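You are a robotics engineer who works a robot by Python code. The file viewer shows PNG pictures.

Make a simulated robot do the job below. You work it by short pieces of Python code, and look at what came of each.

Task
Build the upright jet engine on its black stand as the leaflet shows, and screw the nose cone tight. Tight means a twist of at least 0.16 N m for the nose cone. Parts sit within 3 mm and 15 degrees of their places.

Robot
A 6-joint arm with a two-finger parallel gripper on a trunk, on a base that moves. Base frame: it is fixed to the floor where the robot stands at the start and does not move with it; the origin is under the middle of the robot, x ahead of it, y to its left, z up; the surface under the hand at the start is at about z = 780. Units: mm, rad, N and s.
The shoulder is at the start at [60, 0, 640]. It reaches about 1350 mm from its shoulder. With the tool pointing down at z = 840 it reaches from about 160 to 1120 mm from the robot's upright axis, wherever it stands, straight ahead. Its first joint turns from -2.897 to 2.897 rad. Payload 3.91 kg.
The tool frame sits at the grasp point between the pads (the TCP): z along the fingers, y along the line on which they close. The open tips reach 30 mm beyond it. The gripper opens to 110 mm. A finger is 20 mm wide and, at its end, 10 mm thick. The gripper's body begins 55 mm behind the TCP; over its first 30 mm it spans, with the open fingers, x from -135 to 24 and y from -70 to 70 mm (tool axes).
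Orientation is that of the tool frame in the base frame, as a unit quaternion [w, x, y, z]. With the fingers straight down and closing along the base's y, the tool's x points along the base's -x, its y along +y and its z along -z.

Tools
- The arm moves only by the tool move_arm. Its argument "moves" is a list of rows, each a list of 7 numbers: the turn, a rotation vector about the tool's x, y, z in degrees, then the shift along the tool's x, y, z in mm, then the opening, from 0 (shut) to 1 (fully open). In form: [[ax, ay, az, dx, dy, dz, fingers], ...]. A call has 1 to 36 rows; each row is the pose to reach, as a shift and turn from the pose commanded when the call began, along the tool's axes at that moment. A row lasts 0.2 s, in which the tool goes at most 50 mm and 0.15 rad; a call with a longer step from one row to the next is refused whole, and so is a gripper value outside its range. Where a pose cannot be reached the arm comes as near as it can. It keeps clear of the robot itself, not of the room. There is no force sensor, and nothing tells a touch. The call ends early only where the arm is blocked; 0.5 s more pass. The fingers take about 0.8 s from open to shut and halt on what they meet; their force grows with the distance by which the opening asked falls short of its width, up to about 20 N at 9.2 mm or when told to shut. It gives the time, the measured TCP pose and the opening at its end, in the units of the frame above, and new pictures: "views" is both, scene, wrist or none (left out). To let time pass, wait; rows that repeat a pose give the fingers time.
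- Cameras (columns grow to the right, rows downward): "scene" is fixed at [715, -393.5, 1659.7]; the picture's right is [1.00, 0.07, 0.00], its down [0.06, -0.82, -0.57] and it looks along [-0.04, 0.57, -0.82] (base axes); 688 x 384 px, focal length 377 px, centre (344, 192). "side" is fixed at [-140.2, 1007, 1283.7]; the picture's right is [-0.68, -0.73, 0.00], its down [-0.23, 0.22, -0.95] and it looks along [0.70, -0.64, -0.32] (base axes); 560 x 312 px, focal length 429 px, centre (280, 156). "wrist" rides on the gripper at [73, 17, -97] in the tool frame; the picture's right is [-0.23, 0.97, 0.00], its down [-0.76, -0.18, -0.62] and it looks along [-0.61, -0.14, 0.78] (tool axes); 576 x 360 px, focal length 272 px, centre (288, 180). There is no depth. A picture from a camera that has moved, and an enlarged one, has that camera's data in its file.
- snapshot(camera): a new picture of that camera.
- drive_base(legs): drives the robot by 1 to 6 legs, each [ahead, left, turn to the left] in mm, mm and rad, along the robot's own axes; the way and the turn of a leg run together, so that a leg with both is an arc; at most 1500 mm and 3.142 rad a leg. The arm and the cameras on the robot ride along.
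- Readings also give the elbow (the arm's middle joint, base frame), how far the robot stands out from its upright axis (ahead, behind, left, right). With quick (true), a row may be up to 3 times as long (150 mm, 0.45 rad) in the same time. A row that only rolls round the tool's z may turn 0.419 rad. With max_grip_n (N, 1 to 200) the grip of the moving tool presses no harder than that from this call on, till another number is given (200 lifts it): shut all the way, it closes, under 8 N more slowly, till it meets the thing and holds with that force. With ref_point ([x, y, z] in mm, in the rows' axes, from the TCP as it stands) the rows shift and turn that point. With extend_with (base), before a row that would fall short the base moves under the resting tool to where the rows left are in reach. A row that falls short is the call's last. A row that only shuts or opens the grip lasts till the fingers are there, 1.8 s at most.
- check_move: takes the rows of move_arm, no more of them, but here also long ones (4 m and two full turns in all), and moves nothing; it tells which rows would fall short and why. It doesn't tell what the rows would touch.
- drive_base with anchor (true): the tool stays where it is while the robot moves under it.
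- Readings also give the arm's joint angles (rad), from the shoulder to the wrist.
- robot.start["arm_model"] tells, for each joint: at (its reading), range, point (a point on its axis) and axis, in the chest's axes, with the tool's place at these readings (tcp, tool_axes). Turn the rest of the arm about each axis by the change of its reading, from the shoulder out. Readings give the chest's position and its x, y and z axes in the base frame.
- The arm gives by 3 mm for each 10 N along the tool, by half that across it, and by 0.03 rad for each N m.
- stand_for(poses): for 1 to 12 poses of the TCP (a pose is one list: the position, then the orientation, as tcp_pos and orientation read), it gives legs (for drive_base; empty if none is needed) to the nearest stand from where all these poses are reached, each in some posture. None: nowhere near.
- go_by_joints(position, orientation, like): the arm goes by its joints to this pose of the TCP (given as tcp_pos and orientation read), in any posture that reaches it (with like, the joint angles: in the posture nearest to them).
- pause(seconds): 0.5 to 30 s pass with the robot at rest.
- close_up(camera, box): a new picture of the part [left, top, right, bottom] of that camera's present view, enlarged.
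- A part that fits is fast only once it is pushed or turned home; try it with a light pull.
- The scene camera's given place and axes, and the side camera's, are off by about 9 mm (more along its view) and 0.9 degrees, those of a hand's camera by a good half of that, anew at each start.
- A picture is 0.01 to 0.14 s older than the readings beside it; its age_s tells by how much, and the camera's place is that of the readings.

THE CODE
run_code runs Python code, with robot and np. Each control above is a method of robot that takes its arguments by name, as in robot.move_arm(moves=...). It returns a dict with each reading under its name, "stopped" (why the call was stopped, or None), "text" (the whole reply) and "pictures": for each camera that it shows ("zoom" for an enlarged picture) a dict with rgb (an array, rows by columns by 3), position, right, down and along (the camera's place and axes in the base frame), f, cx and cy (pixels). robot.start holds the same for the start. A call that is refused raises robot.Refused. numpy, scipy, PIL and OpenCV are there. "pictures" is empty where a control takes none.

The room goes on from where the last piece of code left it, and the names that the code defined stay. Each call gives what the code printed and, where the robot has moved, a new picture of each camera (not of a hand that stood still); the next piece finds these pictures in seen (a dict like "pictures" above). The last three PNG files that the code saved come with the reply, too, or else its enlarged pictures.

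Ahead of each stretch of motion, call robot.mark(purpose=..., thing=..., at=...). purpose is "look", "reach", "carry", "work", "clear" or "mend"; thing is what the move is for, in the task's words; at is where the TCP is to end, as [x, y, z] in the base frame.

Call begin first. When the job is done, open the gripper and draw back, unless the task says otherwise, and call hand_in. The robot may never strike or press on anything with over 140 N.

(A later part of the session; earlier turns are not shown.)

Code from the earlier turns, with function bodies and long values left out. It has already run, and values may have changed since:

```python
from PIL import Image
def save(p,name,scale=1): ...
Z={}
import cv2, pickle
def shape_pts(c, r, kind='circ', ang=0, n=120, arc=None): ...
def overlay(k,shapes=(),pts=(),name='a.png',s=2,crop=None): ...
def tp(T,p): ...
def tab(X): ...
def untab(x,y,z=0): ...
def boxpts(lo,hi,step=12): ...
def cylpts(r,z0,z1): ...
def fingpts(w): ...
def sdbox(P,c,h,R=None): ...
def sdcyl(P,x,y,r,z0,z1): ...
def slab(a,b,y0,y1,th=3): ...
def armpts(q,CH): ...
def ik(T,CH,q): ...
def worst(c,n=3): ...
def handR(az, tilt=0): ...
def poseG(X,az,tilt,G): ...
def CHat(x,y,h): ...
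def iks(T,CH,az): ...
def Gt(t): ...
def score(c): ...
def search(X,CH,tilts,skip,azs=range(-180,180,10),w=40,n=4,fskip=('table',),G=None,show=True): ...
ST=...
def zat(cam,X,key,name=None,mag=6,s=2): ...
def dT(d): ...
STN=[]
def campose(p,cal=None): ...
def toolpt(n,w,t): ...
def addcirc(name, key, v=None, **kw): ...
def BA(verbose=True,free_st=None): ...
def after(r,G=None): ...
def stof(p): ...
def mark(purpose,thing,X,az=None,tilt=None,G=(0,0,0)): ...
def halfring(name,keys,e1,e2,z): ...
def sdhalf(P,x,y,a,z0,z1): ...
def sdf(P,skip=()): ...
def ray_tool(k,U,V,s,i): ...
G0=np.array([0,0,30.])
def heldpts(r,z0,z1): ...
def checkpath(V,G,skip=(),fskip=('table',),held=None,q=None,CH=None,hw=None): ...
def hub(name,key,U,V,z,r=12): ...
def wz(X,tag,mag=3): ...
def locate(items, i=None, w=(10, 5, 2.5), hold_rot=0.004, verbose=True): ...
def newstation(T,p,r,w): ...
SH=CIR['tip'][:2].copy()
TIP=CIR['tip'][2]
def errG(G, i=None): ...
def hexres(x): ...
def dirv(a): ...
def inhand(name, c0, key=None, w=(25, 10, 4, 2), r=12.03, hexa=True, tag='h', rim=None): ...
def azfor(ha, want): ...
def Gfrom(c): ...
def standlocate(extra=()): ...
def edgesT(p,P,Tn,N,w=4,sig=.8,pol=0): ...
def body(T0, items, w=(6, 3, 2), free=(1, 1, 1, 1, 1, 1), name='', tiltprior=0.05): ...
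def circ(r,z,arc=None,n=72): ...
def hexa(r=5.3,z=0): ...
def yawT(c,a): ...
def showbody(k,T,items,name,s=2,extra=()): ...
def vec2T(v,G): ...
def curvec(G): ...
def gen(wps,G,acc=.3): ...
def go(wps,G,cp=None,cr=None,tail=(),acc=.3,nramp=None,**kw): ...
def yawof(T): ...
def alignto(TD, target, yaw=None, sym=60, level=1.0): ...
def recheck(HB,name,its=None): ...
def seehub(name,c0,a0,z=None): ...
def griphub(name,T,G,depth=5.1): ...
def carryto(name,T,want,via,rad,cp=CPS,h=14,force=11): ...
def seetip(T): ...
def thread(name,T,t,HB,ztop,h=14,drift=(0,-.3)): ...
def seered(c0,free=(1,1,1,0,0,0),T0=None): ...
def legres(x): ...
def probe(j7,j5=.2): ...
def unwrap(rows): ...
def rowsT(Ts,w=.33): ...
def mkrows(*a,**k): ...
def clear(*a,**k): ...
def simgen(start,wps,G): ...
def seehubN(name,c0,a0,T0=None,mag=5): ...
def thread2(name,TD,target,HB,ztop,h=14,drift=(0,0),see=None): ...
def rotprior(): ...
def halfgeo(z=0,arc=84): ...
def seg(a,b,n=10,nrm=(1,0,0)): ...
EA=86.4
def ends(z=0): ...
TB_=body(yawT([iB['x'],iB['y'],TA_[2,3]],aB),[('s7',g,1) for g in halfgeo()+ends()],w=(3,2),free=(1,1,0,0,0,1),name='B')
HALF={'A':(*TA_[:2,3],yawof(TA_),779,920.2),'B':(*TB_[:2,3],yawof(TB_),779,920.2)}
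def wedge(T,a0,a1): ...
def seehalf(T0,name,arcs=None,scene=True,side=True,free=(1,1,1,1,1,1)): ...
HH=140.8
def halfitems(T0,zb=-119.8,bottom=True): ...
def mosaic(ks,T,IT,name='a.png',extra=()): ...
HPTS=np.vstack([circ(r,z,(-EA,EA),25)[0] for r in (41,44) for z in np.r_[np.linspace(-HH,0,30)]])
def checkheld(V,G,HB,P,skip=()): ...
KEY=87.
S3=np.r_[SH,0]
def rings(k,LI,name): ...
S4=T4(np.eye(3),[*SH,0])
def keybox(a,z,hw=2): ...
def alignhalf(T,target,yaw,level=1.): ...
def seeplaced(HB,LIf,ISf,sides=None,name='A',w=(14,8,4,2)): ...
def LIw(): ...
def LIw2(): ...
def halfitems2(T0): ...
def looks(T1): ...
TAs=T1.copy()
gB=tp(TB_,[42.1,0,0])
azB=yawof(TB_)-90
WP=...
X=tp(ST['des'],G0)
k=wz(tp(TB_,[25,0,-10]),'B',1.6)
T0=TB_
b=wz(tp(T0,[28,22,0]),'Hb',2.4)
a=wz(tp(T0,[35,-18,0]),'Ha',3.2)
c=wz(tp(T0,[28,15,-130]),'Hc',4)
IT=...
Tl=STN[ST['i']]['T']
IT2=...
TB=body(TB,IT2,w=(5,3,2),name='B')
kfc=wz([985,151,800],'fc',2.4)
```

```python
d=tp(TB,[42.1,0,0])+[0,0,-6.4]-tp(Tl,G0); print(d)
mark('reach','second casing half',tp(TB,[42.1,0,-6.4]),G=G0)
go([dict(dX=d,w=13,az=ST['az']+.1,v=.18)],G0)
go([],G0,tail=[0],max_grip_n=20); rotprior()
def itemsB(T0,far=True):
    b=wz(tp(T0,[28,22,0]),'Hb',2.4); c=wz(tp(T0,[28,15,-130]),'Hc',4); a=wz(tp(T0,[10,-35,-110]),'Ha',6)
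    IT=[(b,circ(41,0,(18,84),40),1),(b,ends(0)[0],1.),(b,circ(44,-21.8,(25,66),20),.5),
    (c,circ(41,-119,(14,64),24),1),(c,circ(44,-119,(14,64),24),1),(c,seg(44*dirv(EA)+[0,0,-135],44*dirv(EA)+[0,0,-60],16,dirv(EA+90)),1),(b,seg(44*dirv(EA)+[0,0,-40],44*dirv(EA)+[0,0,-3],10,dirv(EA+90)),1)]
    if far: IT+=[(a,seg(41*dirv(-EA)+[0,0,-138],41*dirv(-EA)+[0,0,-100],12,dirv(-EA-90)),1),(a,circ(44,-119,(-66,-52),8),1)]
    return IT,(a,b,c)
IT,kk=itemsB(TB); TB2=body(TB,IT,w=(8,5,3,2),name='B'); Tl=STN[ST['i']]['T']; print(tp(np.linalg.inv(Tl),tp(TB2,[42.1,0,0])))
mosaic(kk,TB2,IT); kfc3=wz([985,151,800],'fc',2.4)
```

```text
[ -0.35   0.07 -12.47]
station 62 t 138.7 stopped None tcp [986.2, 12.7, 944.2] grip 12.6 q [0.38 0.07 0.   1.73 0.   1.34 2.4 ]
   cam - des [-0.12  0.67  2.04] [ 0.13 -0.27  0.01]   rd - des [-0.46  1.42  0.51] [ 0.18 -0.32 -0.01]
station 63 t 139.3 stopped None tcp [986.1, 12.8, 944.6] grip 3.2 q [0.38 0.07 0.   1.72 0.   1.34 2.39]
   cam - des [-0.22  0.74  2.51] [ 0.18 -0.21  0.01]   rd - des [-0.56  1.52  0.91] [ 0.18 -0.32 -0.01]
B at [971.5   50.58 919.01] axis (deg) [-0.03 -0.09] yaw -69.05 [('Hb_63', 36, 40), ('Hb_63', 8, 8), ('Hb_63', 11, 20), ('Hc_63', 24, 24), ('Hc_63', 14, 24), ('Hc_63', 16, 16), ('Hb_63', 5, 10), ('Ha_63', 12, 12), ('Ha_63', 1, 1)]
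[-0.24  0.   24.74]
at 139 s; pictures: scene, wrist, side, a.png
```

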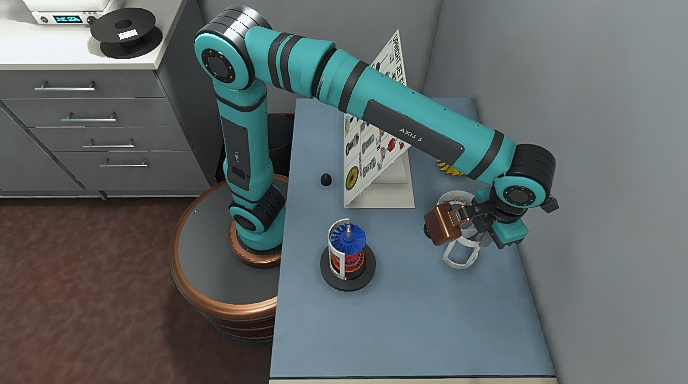

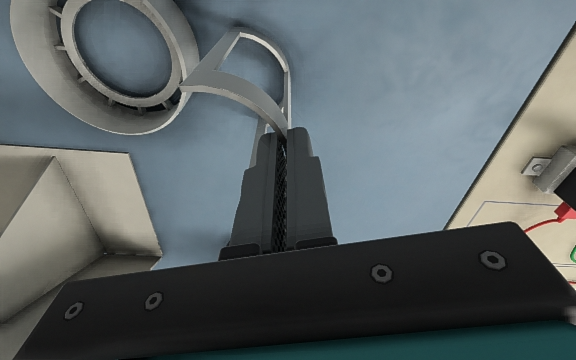

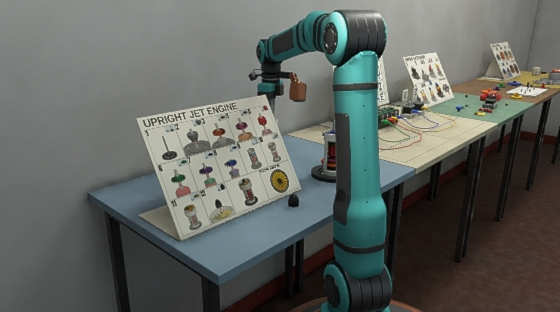

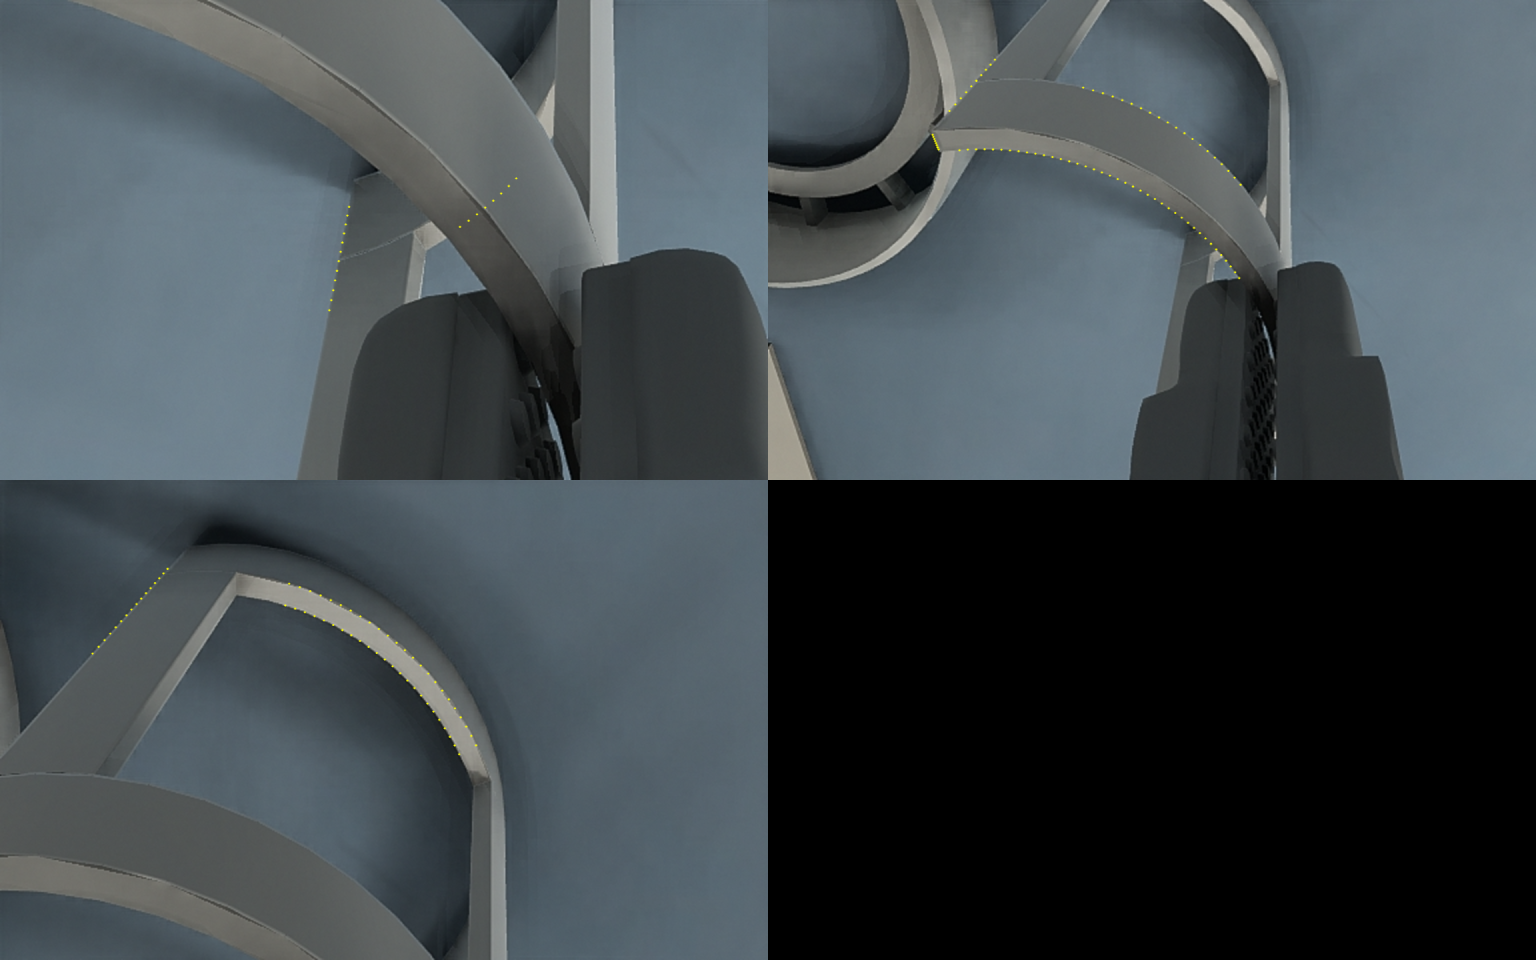

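```python
HBB=np.linalg.inv(Tl)@TB2; GA=HBB[:3,3].copy(); print(GA)
HALF.pop('B',None)
azE=ST['az']+((KEY-90-yawof(TB2)+180)%360-180); print(azE)
X0=tp(ST['des'],GA); e_=dirv(KEY-90)
WP=[dict(X=X0+[0,0,30],b=14,v=.6),dict(X=S3+85*e_+[0,0,945],az=azE,b=30),dict(X=S3+42*e_+[0,0,942.5],v=.4)]
V=gen(WP,GA); checkpath(V,GA); checkheld(V,GA,HBB,HPTS,skip=('table',))
print(V[:,:4].round(1))
```

```text
[ -0.05 -42.1   24.73]
-92.74290827087688
13 rows; least clearance [('arm-table', 38, 0), ('fing-b1', 40, 12), ('self', 42, 1), ('hand-wall', 42, 0), ('fing-pu1', 52, 12), ('hand-shaft', 55, 12)] end q [ 0.57 -0.22  0.    1.98 -0.    1.38  1.05]
held [('stand', 8.3, 12), ('b1', 22.6, 12), ('o1', 23.7, 12), ('pu1', 28.6, 12), ('p1', 31.8, 12), ('r1', 33.7, 12)]
[[ 971.4   50.5  931.4 -158.8]
 [ 963.3   48.1  948.8 -155.9]
 [ 943.2   42.1  948.4 -148.8]
 [ 921.3   35.7  947.9 -141.1]
 [ 899.5   29.2  947.4 -133.4]
 [ 877.7   22.7  947.  -125.6]
 [ 855.9   16.2  946.5 -117.9]
 [ 834.1    9.8  946.  -110.2]
 [ 812.4    3.3  945.6 -102.5]
 [ 792.5   -2.1  945.1  -96. ]
 [ 765.7   -3.7  943.9  -92.9]
 [ 748.5   -3.   942.9  -92.7]
 [ 741.8   -2.6  942.5  -92.7]]
at 139 s; pictures: none, as the robot has not moved
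```

```python
mark('carry','second casing half',WP[-1]['X'],az=azE,G=GA)
go(WP,GA,cp=(-2.6,1.7,1.6),nramp=8)
rotprior(); T0=STN[ST['i']]['T']@HBB
save(ST['p'],'w.png',2)
def itemsB(T0,far=True,bottom=True):
    b=wz(tp(T0,[28,22,0]),'Hb',2.4); c=wz(tp(T0,[28,15,-130]),'Hc',4); a=wz(tp(T0,[10,-35,-110]),'Ha',6)
    IT=[(b,circ(41,0,(18,84),40),1),(b,ends(0)[0],1.),
    (c,circ(41,-119,(14,64),24),1),(c,circ(44,-119,(14,64),24),.5),(c,seg(44*dirv(EA)+[0,0,-135],44*dirv(EA)+[0,0,-60],16,dirv(EA+90)),1),(b,seg(44*dirv(EA)+[0,0,-40],44*dirv(EA)+[0,0,-3],10,dirv(EA+90)),1)]
    if far: IT+=[(a,seg(41*dirv(-EA)+[0,0,-138],41*dirv(-EA)+[0,0,-100],12,dirv(-EA-90)),1)]
    if bottom: IT+=[(c,circ(44,-HH,(30,84),24),1)]
    return IT,(a,b,c)
IT,kk=itemsB(T0); T1=body(T0,IT,w=(8,5,3,2),name='B'); mosaic(kk,T1,IT); print('bottom moved',tp(T1,[0,0,-HH])-tp(T0,[0,0,-HH]),'top',T1[:3,3]-T0[:3,3])
zat('scene',[730,0,860],'sA',mag=4.5); overlay('sA',[tp(T1,g[0]) for g in halfgeo(0)+ends(0)+halfgeo(-140.8)],name='c.png')
```

```text
station 64 t 142.4 stopped None tcp [783.9, -4.0, 968.8] grip 3.2 q [ 0.57 -0.23  0.    1.98  0.01  1.38  1.05]
   cam - des [0.11 1.1  0.02] [ 0.13 -0.24 -0.2 ]   rd - des [0.02 0.6  1.57] [-0.01 -0.32 -0.26]
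B at [741.96  -2.33 942.53] axis (deg) [-0.31  0.18] yaw -3.35 [('Hb_64', 39, 40), ('Hb_64', 8, 8), ('Hc_64', 22, 24), ('Hc_64', 9, 24), ('Hc_64', 16, 16), ('Hb_64', 10, 10), ('Ha_64', 7, 11), ('Hc_64', 22, 24)]
bottom moved [0.13 0.11 0.23] top [0.   0.11 0.23]
at 142 s; pictures: scene, wrist, side, w.png, a.png, c.png
```

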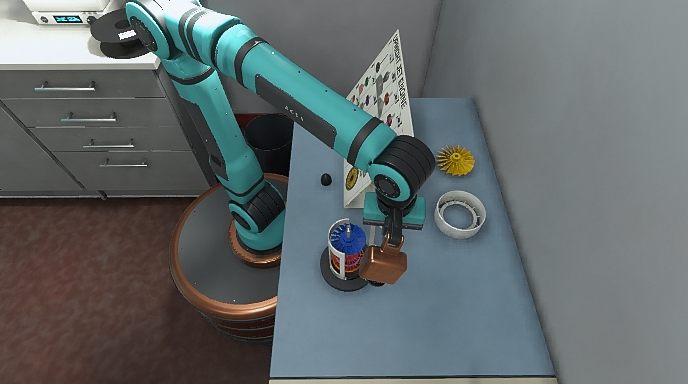

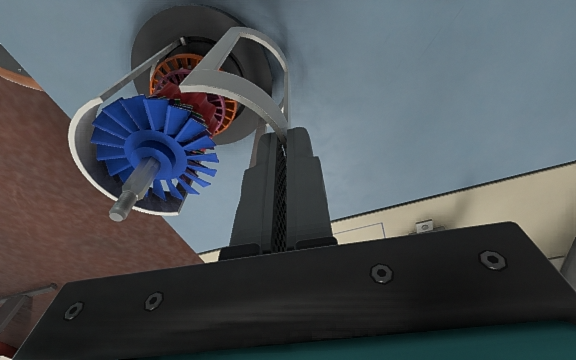

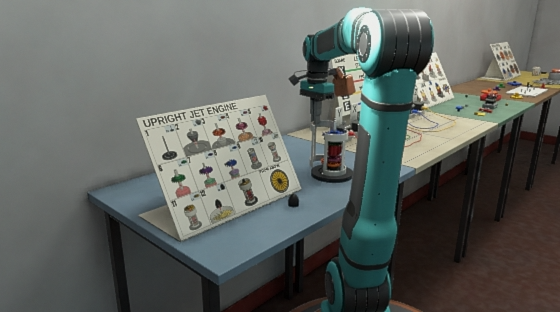

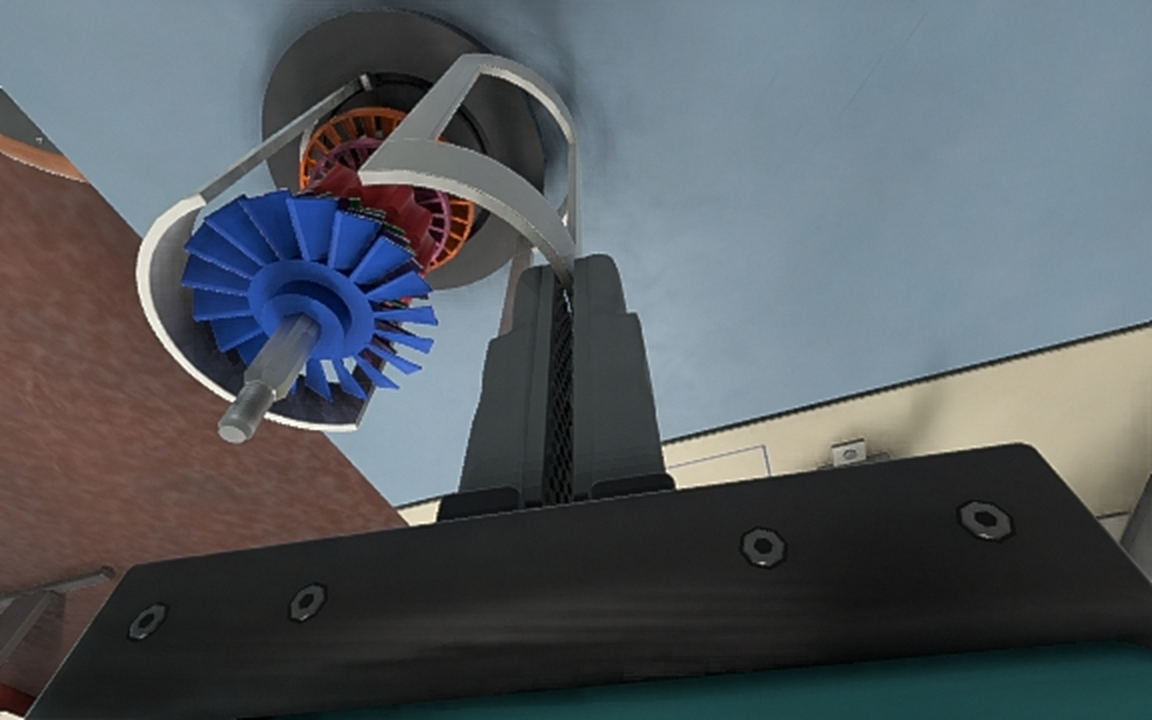

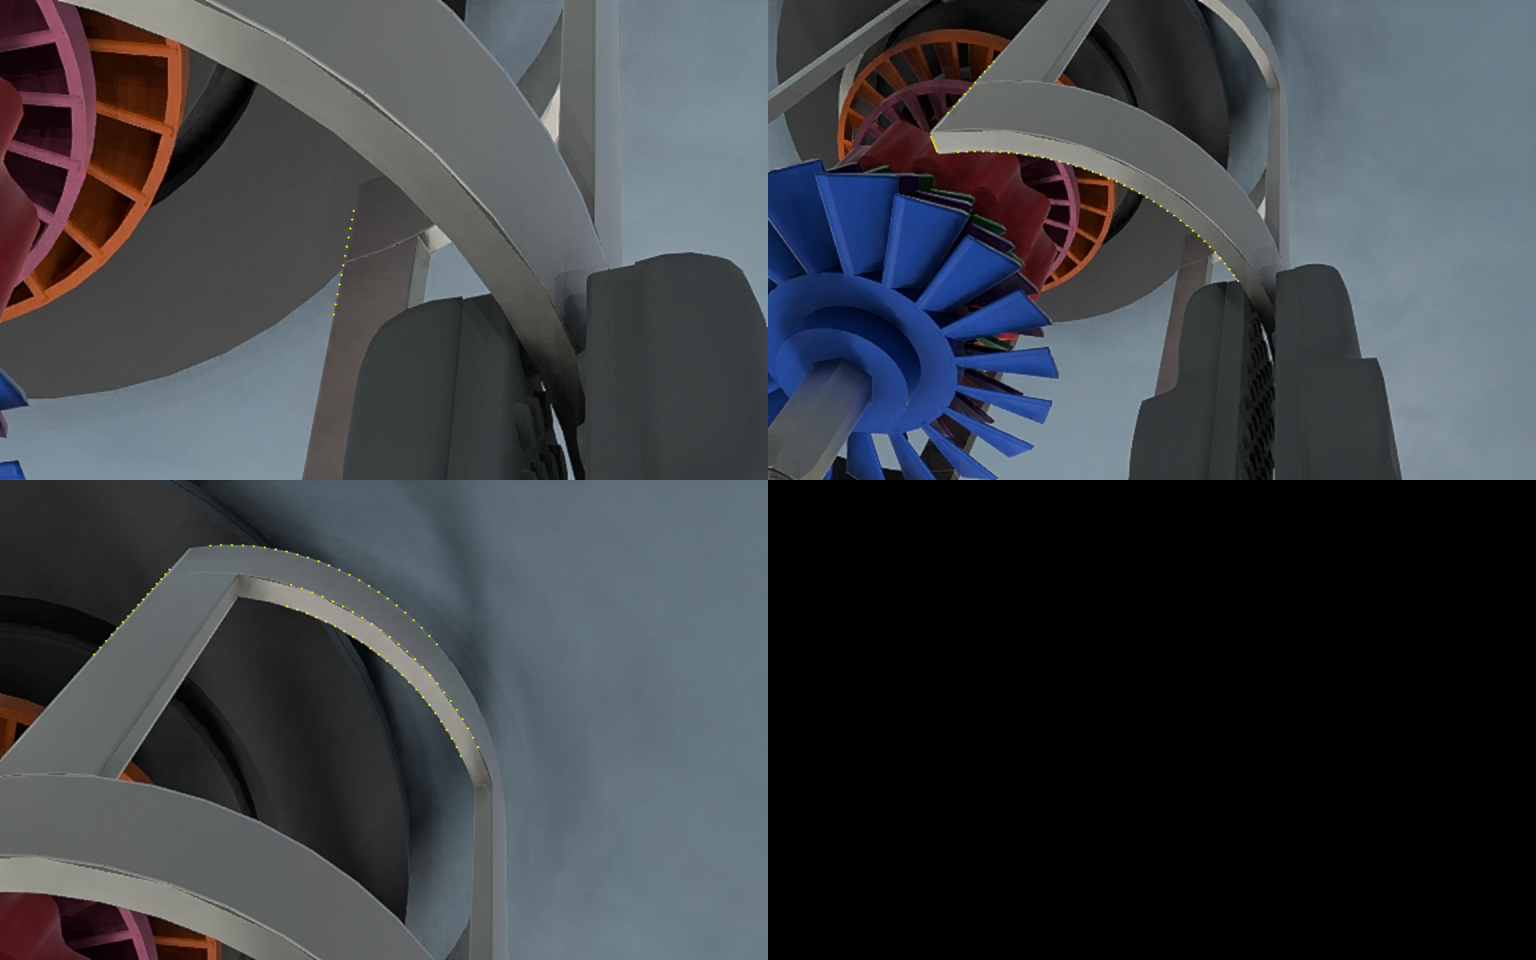

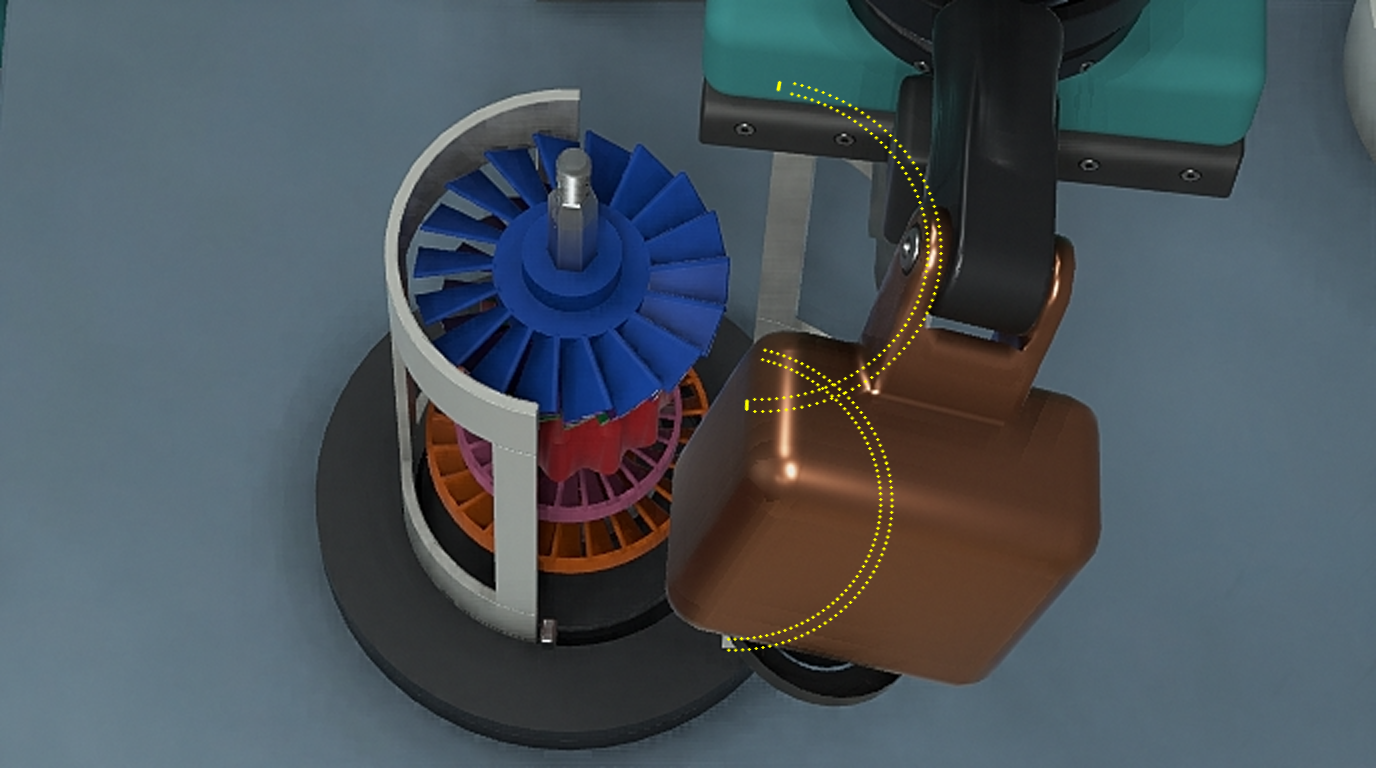

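```python
kT=wz([*SH,TIP],'T',6); kU=wz([*SH,925],'U',4); kS=wz([SH[0],SH[1],800],'S',2.3)
LI=[(kT,[*SH,TIP],2.95,None,.5),(kU,[*SH,927.3],12,(-60,130),.4),(kS,[*SH,793.25],68,(100,165),1),(kS,[*SH,793.25],68,(-95,-55),1),(kS,[*SH,793.25],68,(175,205),.7)]
HB=np.linalg.inv(STN[ST['i']]['T'])@T1
Tl=locate(LI,hold_rot=.004,w=(14,8,4,2)); T1=Tl@HB
rings(kS,LI,'a.png')
print('top',T1[:3,3],'bottom',tp(T1,[0,0,-HH]),'axis',np.degrees(T1[:2,2]),yawof(T1))
zat('side',[735,0,860],'dK',mag=5); overlay('dK',[tp(T1,g[0]) for g in halfgeo(0)+ends(0)+halfgeo(-HH)+ends(-HH)],name='b.png')
zat('scene',[980,151,805],'sFC',mag=6); save(Z['sFC'],'c.png',2); zat('scene',[990,348,795],'sY',mag=6); zat('scene',[990,348,805],'sY2',mag=12);zat('scene',[622,248,795],'sN',mag=12)
```

```text
located 64 true-des [-0.07 -0.02  0.54] [ 0.18 -0.36 -0.23] true-cmd [ 2.53 -1.72 -1.06]
  inliers [('T_64', 70), ('U_64', 50), ('S_64', 66), ('S_64', 66), ('S_64', 7)]
top [741.93  -2.3  943.02] bottom [742.9   -2.46 802.22] axis [-0.4   0.07] -3.3545212482210007
at 142 s; pictures: a.png, b.png, c.png
```

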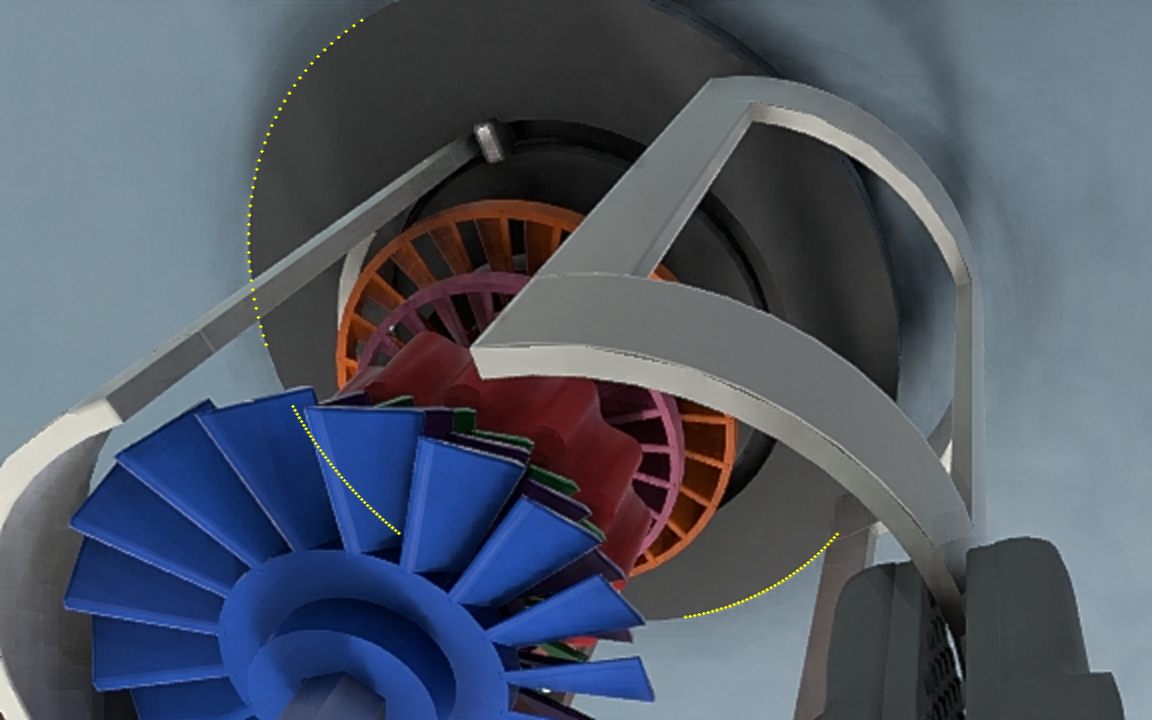

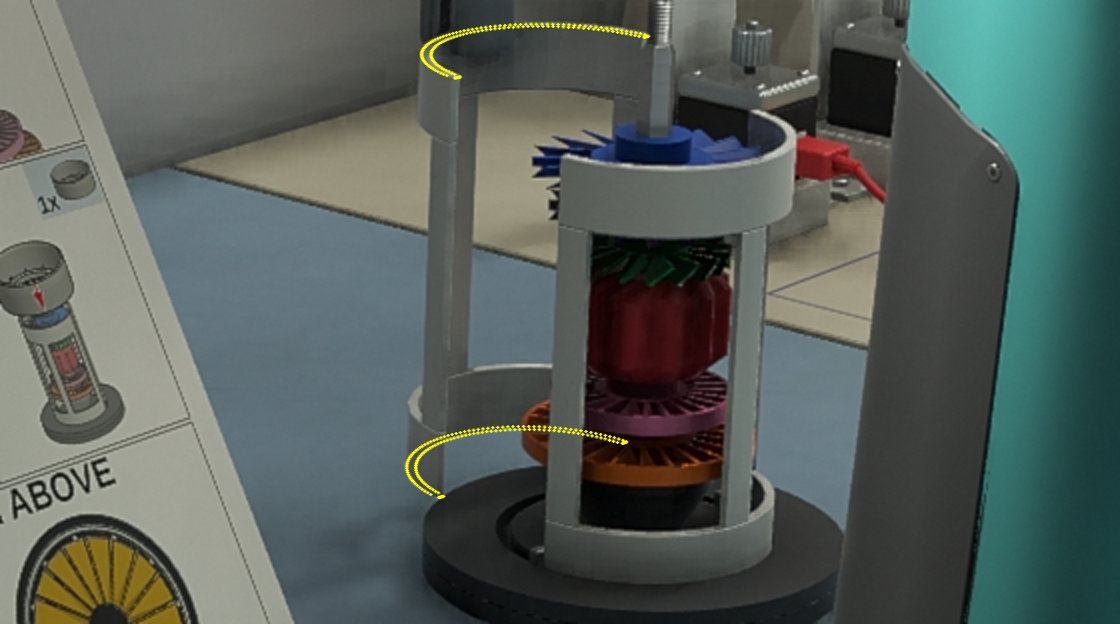

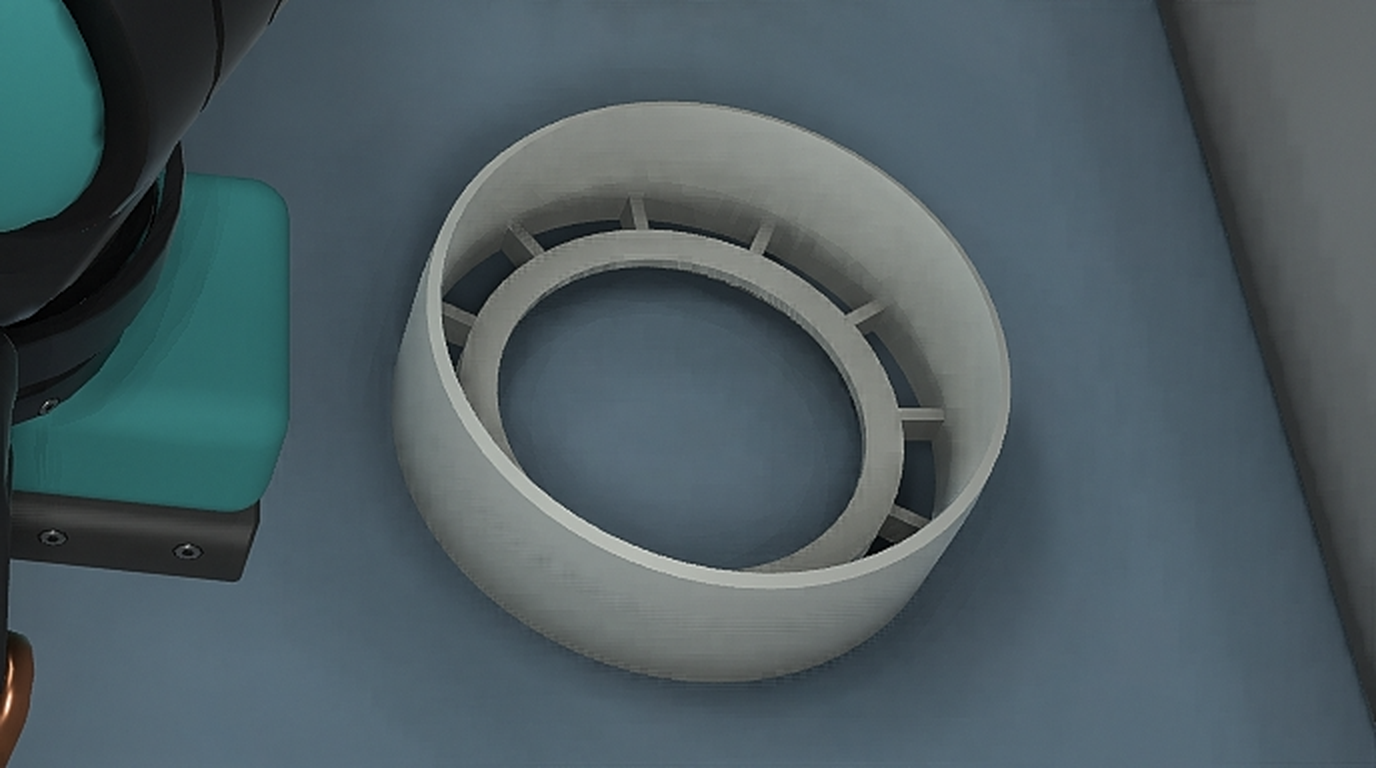

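```python
GB,w1=alignhalf(T1,[SH[0]+.2,SH[1],799.8],KEY-90); print(w1)
mark('carry','second casing half',w1['X'],az=w1['az'],G=GB)
go([w1|dict(v=.25)],GB)
def halfitems2(T0):
    IT,kk=itemsB(T0,far=False,bottom=True); return IT,kk+(None,)
def LIe():
    kT=wz([*SH,TIP],'T',6); kU=wz([*SH,925],'U',5); kS=wz([SH[0],SH[1],800],'S',2.6)
    return [(kT,[*SH,TIP],2.95,None,.5),(kU,[*SH,927.3],12,(-60,100),.3),(kS,[*SH,793.25],68,(115,170),1),(kS,[*SH,793.25],68,(-35,0),1)]
T1,HB1,LI=seeplaced(HB,LIe,None)
kS=LI[2][0]
overlay(kS,[shape_pts(c,r,'circ',0,40,arc)[0] for kk,c,r,arc,wt in LI if kk==kS]+[tp(T1,g[0]) for g in halfgeo(-HH)+ends(-HH)]+[keybox(87,798,1)],name='a.png')
zat('scene',np.r_[SH,800]+35*dirv(280),'sK',mag=10)
overlay('sK',[tp(S4,circ(44.7,793.25,n=200)[0])]+[tp(T1,g[0]) for g in halfgeo(-HH)+ends(-HH)],name='b.png')
zat('side',np.r_[SH,830],'dK',mag=7)
overlay('dK',[keybox(87,798,1)]+[tp(T1,g[0]) for g in halfgeo(-HH)+ends(-HH)],name='c.png')
```

```text
shift [-42.82   2.02  -2.42] yaw 0.35 level [0.06 0.4 ]
{'X': array([699.09,  -1.11, 799.51]), 'az': np.float64(-92.38838702265588), 'rx': np.float64(0.06303121124288101), 'ry': np.float64(0.3974625427406591)}
station 65 t 143.8 stopped None tcp [742.4, -1.7, 966.1] grip 3.2 q [ 0.62 -0.28  0.    2.03  0.    1.4   0.99]
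   cam - des [1.17 0.39 0.55] [ 0.13 -0.08  0.03]   rd - des [0.19 0.8  1.58] [ 0.11 -0.08 -0.04]
in hand at [700.31  -0.23 941.48] axis (deg) [0.35 0.13] yaw -3.19 [('Hb_65', 40, 40), ('Hb_65', 8, 8), ('Hc_65', 19, 24), ('Hc_65', 4, 22), ('Hc_65', 16, 16), ('Hb_65', 8, 10), ('Hc_65', 21, 24)]
moved in grip: bottom [0.12 0.21 1.23] top [0.3  0.37 1.22]
located 65 true-des [ 0.23 -0.06  0.21] [ 0.2  -0.16 -0.01] true-cmd [ 2.83 -1.76 -1.39]
  inliers [('T_65', 71), ('U_65', 51), ('S_65', 61), ('S_65', 72)]
top [  0.7    0.18 941.63] bottom [  0.03   0.06 800.84] axis [0.27 0.05] -3.1858703144725484
at 144 s; pictures: scene, wrist, side, a.png, b.png, c.png
```

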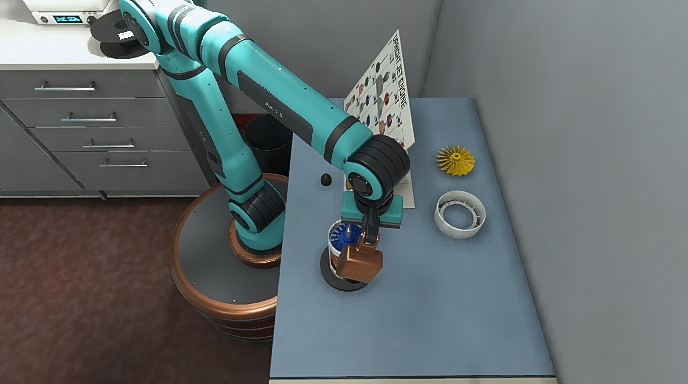

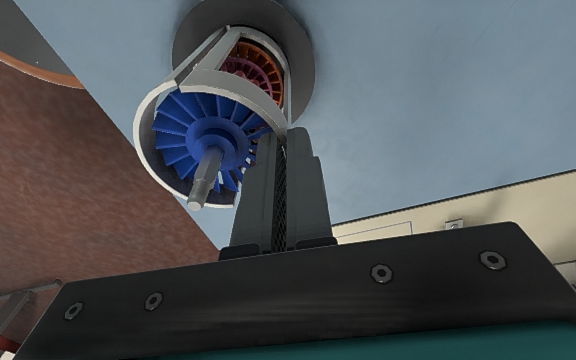

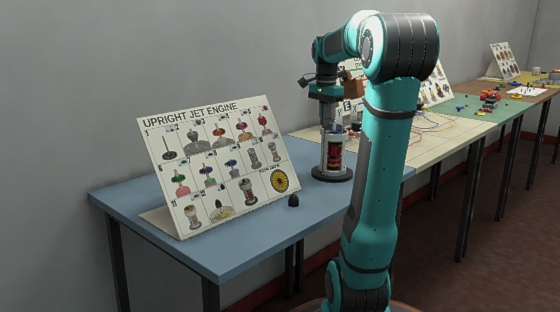

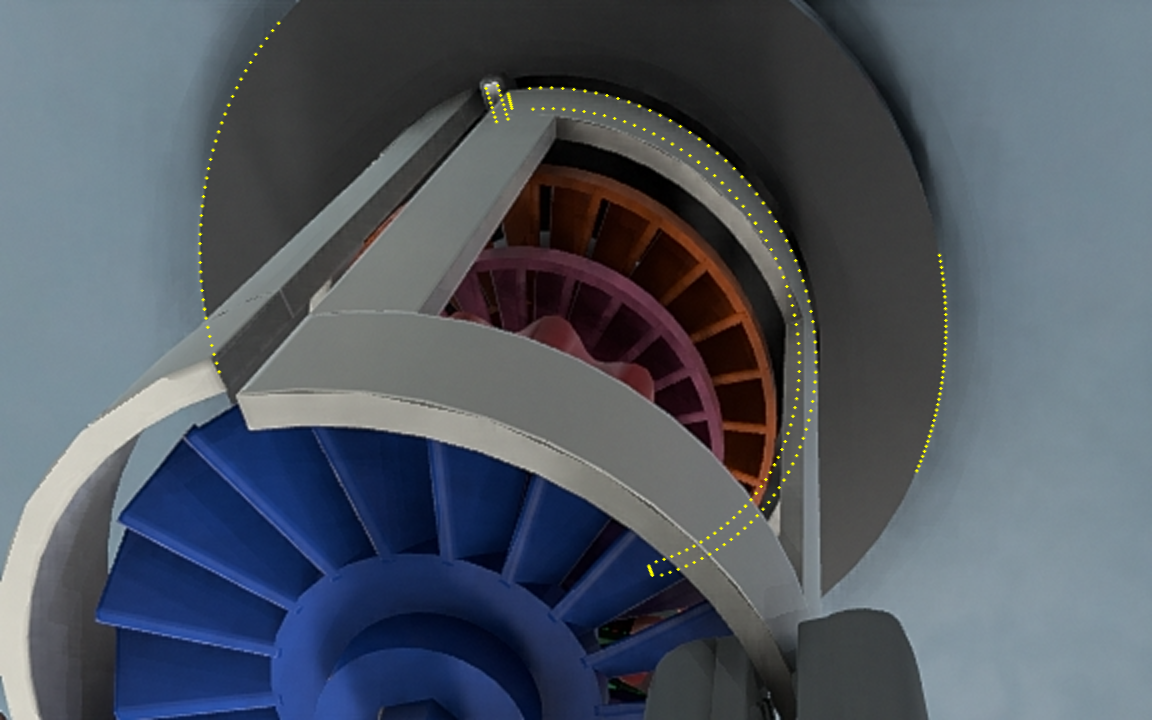

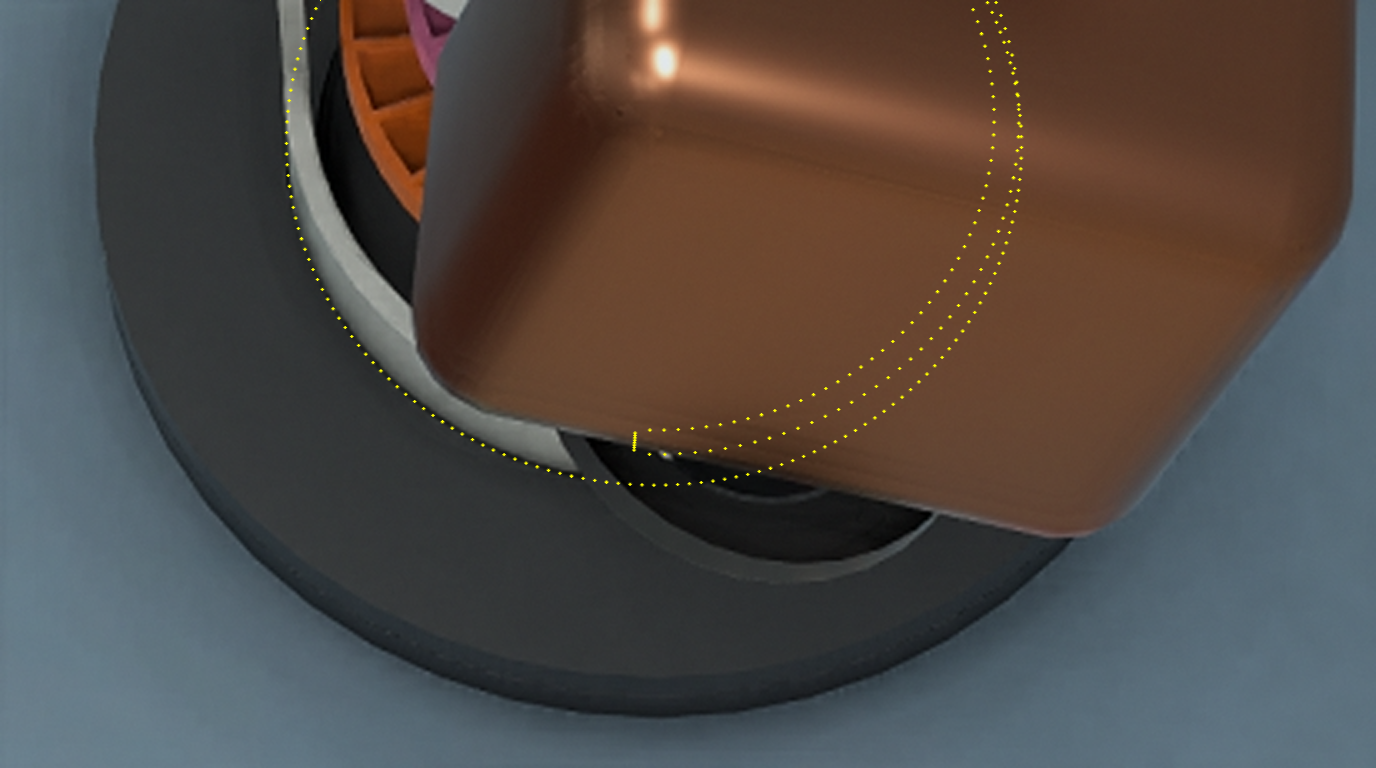

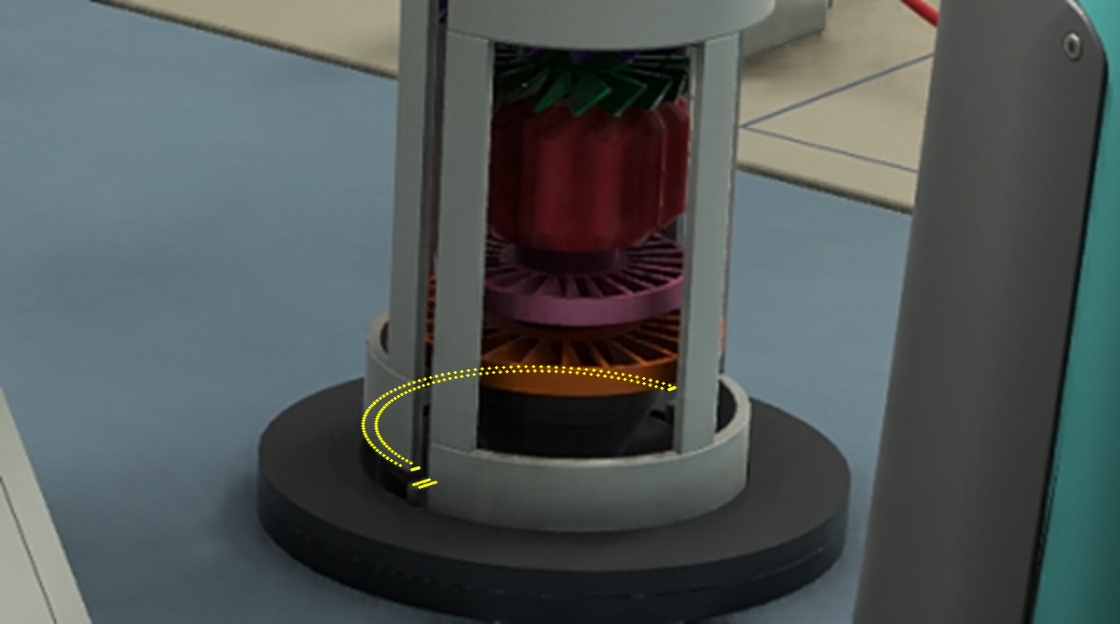

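```python
T1=STN[ST['i']]['T']@HB; print(tp(T1,[0,0,-HH])-S3)
GB,w1=alignhalf(T1,[SH[0]+.2,SH[1],798.6],KEY-90,level=.6); dzb=w1['X'][2]-798.6
mark('carry','second casing half',np.r_[w1['X'][:2],787.3+dzb],az=w1['az'],G=GB)
go([w1|dict(v=.05,b=1),dict(X=np.r_[w1['X'][:2],790.3+dzb],v=.08)],GB)
def halfitems2(T0):
    IT,kk=itemsB(T0,far=False,bottom=False); return IT,kk+(None,)
T1,HB1,LI=seeplaced(HB,LIe,None); T1=STN[ST['i']]['T']@HB; print('old grip: top',T1[:3,3]-S3,'bottom',tp(T1,[0,0,-HH])-S3)
save(Z[LI[2][0]],'a.png',2)
zat('side',np.r_[SH,830],'dK',mag=7); overlay('dK',[tp(T1,g[0]) for g in halfgeo(-119)],name='c.png')
```

```text
[ -0.09  -0.15 799.61]
shift [ 0.29  0.15 -1.01] yaw -0.22 level [0.05 0.28]
station 66 t 144.7 stopped None tcp [742.8, -1.7, 957.2] grip 3.2 q [ 0.62 -0.28  0.    2.05  0.    1.38  0.99]
   cam - des [0.12 0.64 1.25] [0.15 0.   0.12]   rd - des [0.65 0.79 1.91] [0.12 0.04 0.18]
in hand at [700.53   0.11 933.21] axis (deg) [0.42 0.2 ] yaw -3.49 [('Hb_66', 39, 40), ('Hb_66', 8, 8), ('Hc_66', 23, 24), ('Hc_66', 4, 24), ('Hc_66', 16, 16), ('Hb_66', 8, 10)]
moved in grip: bottom [0.19 0.33 2.19] top [0.57 0.66 2.19]
located 66 true-des [ 0.12 -0.1   0.96] [ 0.2  -0.06  0.15] true-cmd [ 2.72 -1.8  -0.64]
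  inliers [('T_66', 68), ('U_66', 53), ('S_66', 61), ('S_66', 72)]
top [  0.8    0.49 934.11] bottom [ -0.04   0.18 793.32] axis [0.34 0.13] -3.4886269044457525
old grip: top [  0.23  -0.17 931.93] bottom [ -0.23  -0.15 791.13]
at 145 s; pictures: scene, wrist, side, a.png, c.png
```

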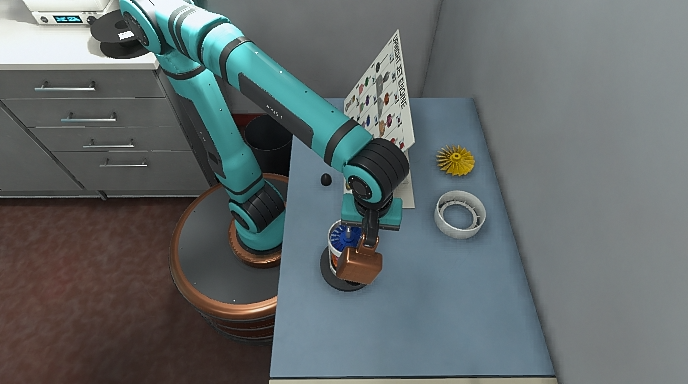

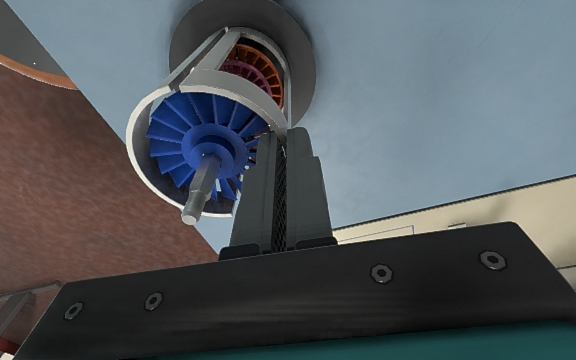

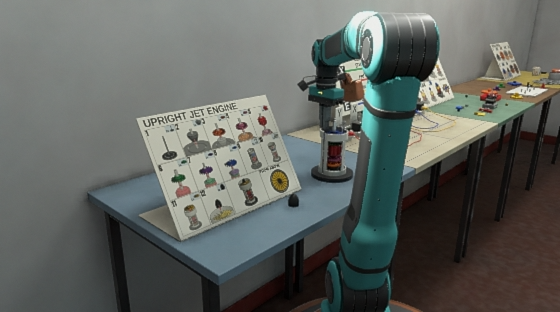

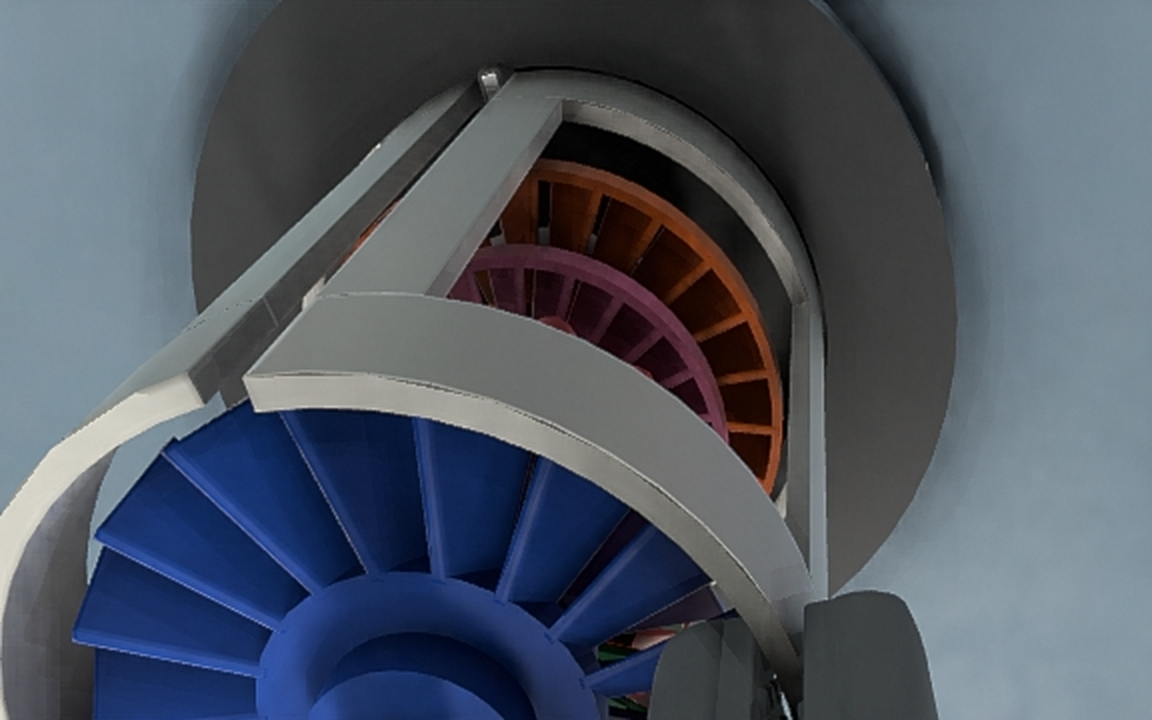

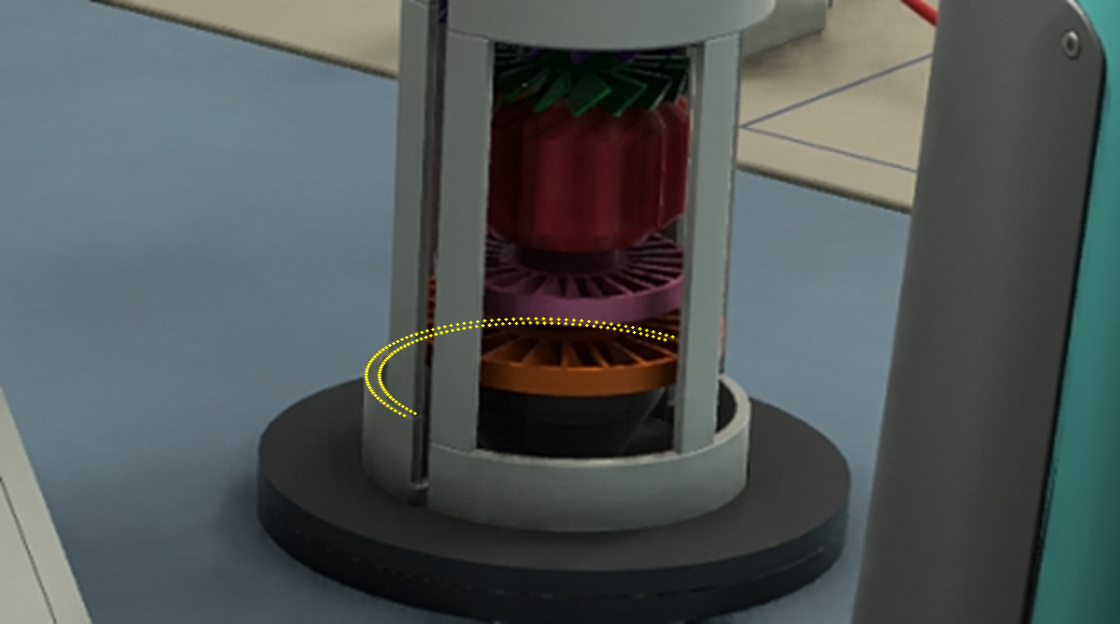

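```python
zat('side',np.r_[SH,930],'dK',mag=8); overlay('dK',[tp(T1,g[0]) for g in halfgeo(0)+ends(0)]+[tp(TAs,g[0]) for g in halfgeo(0)],name='c.png')
overlay('Hb_66',[tp(T1,g[0]) for g in halfgeo(0)+ends(0)+halfgeo(-119)],name='a.png')
a=Z['p65']['rgb'].astype(int); b=Z['p66']['rgb'].astype(int)
Image.fromarray(cv2.resize(np.vstack([a[15:140,150:330],b[15:140,150:330]]).astype(np.uint8),None,fx=4,fy=4,interpolation=cv2.INTER_CUBIC)).save('b.png')
```

```text
at 145 s; pictures: c.png, a.png, b.png
```

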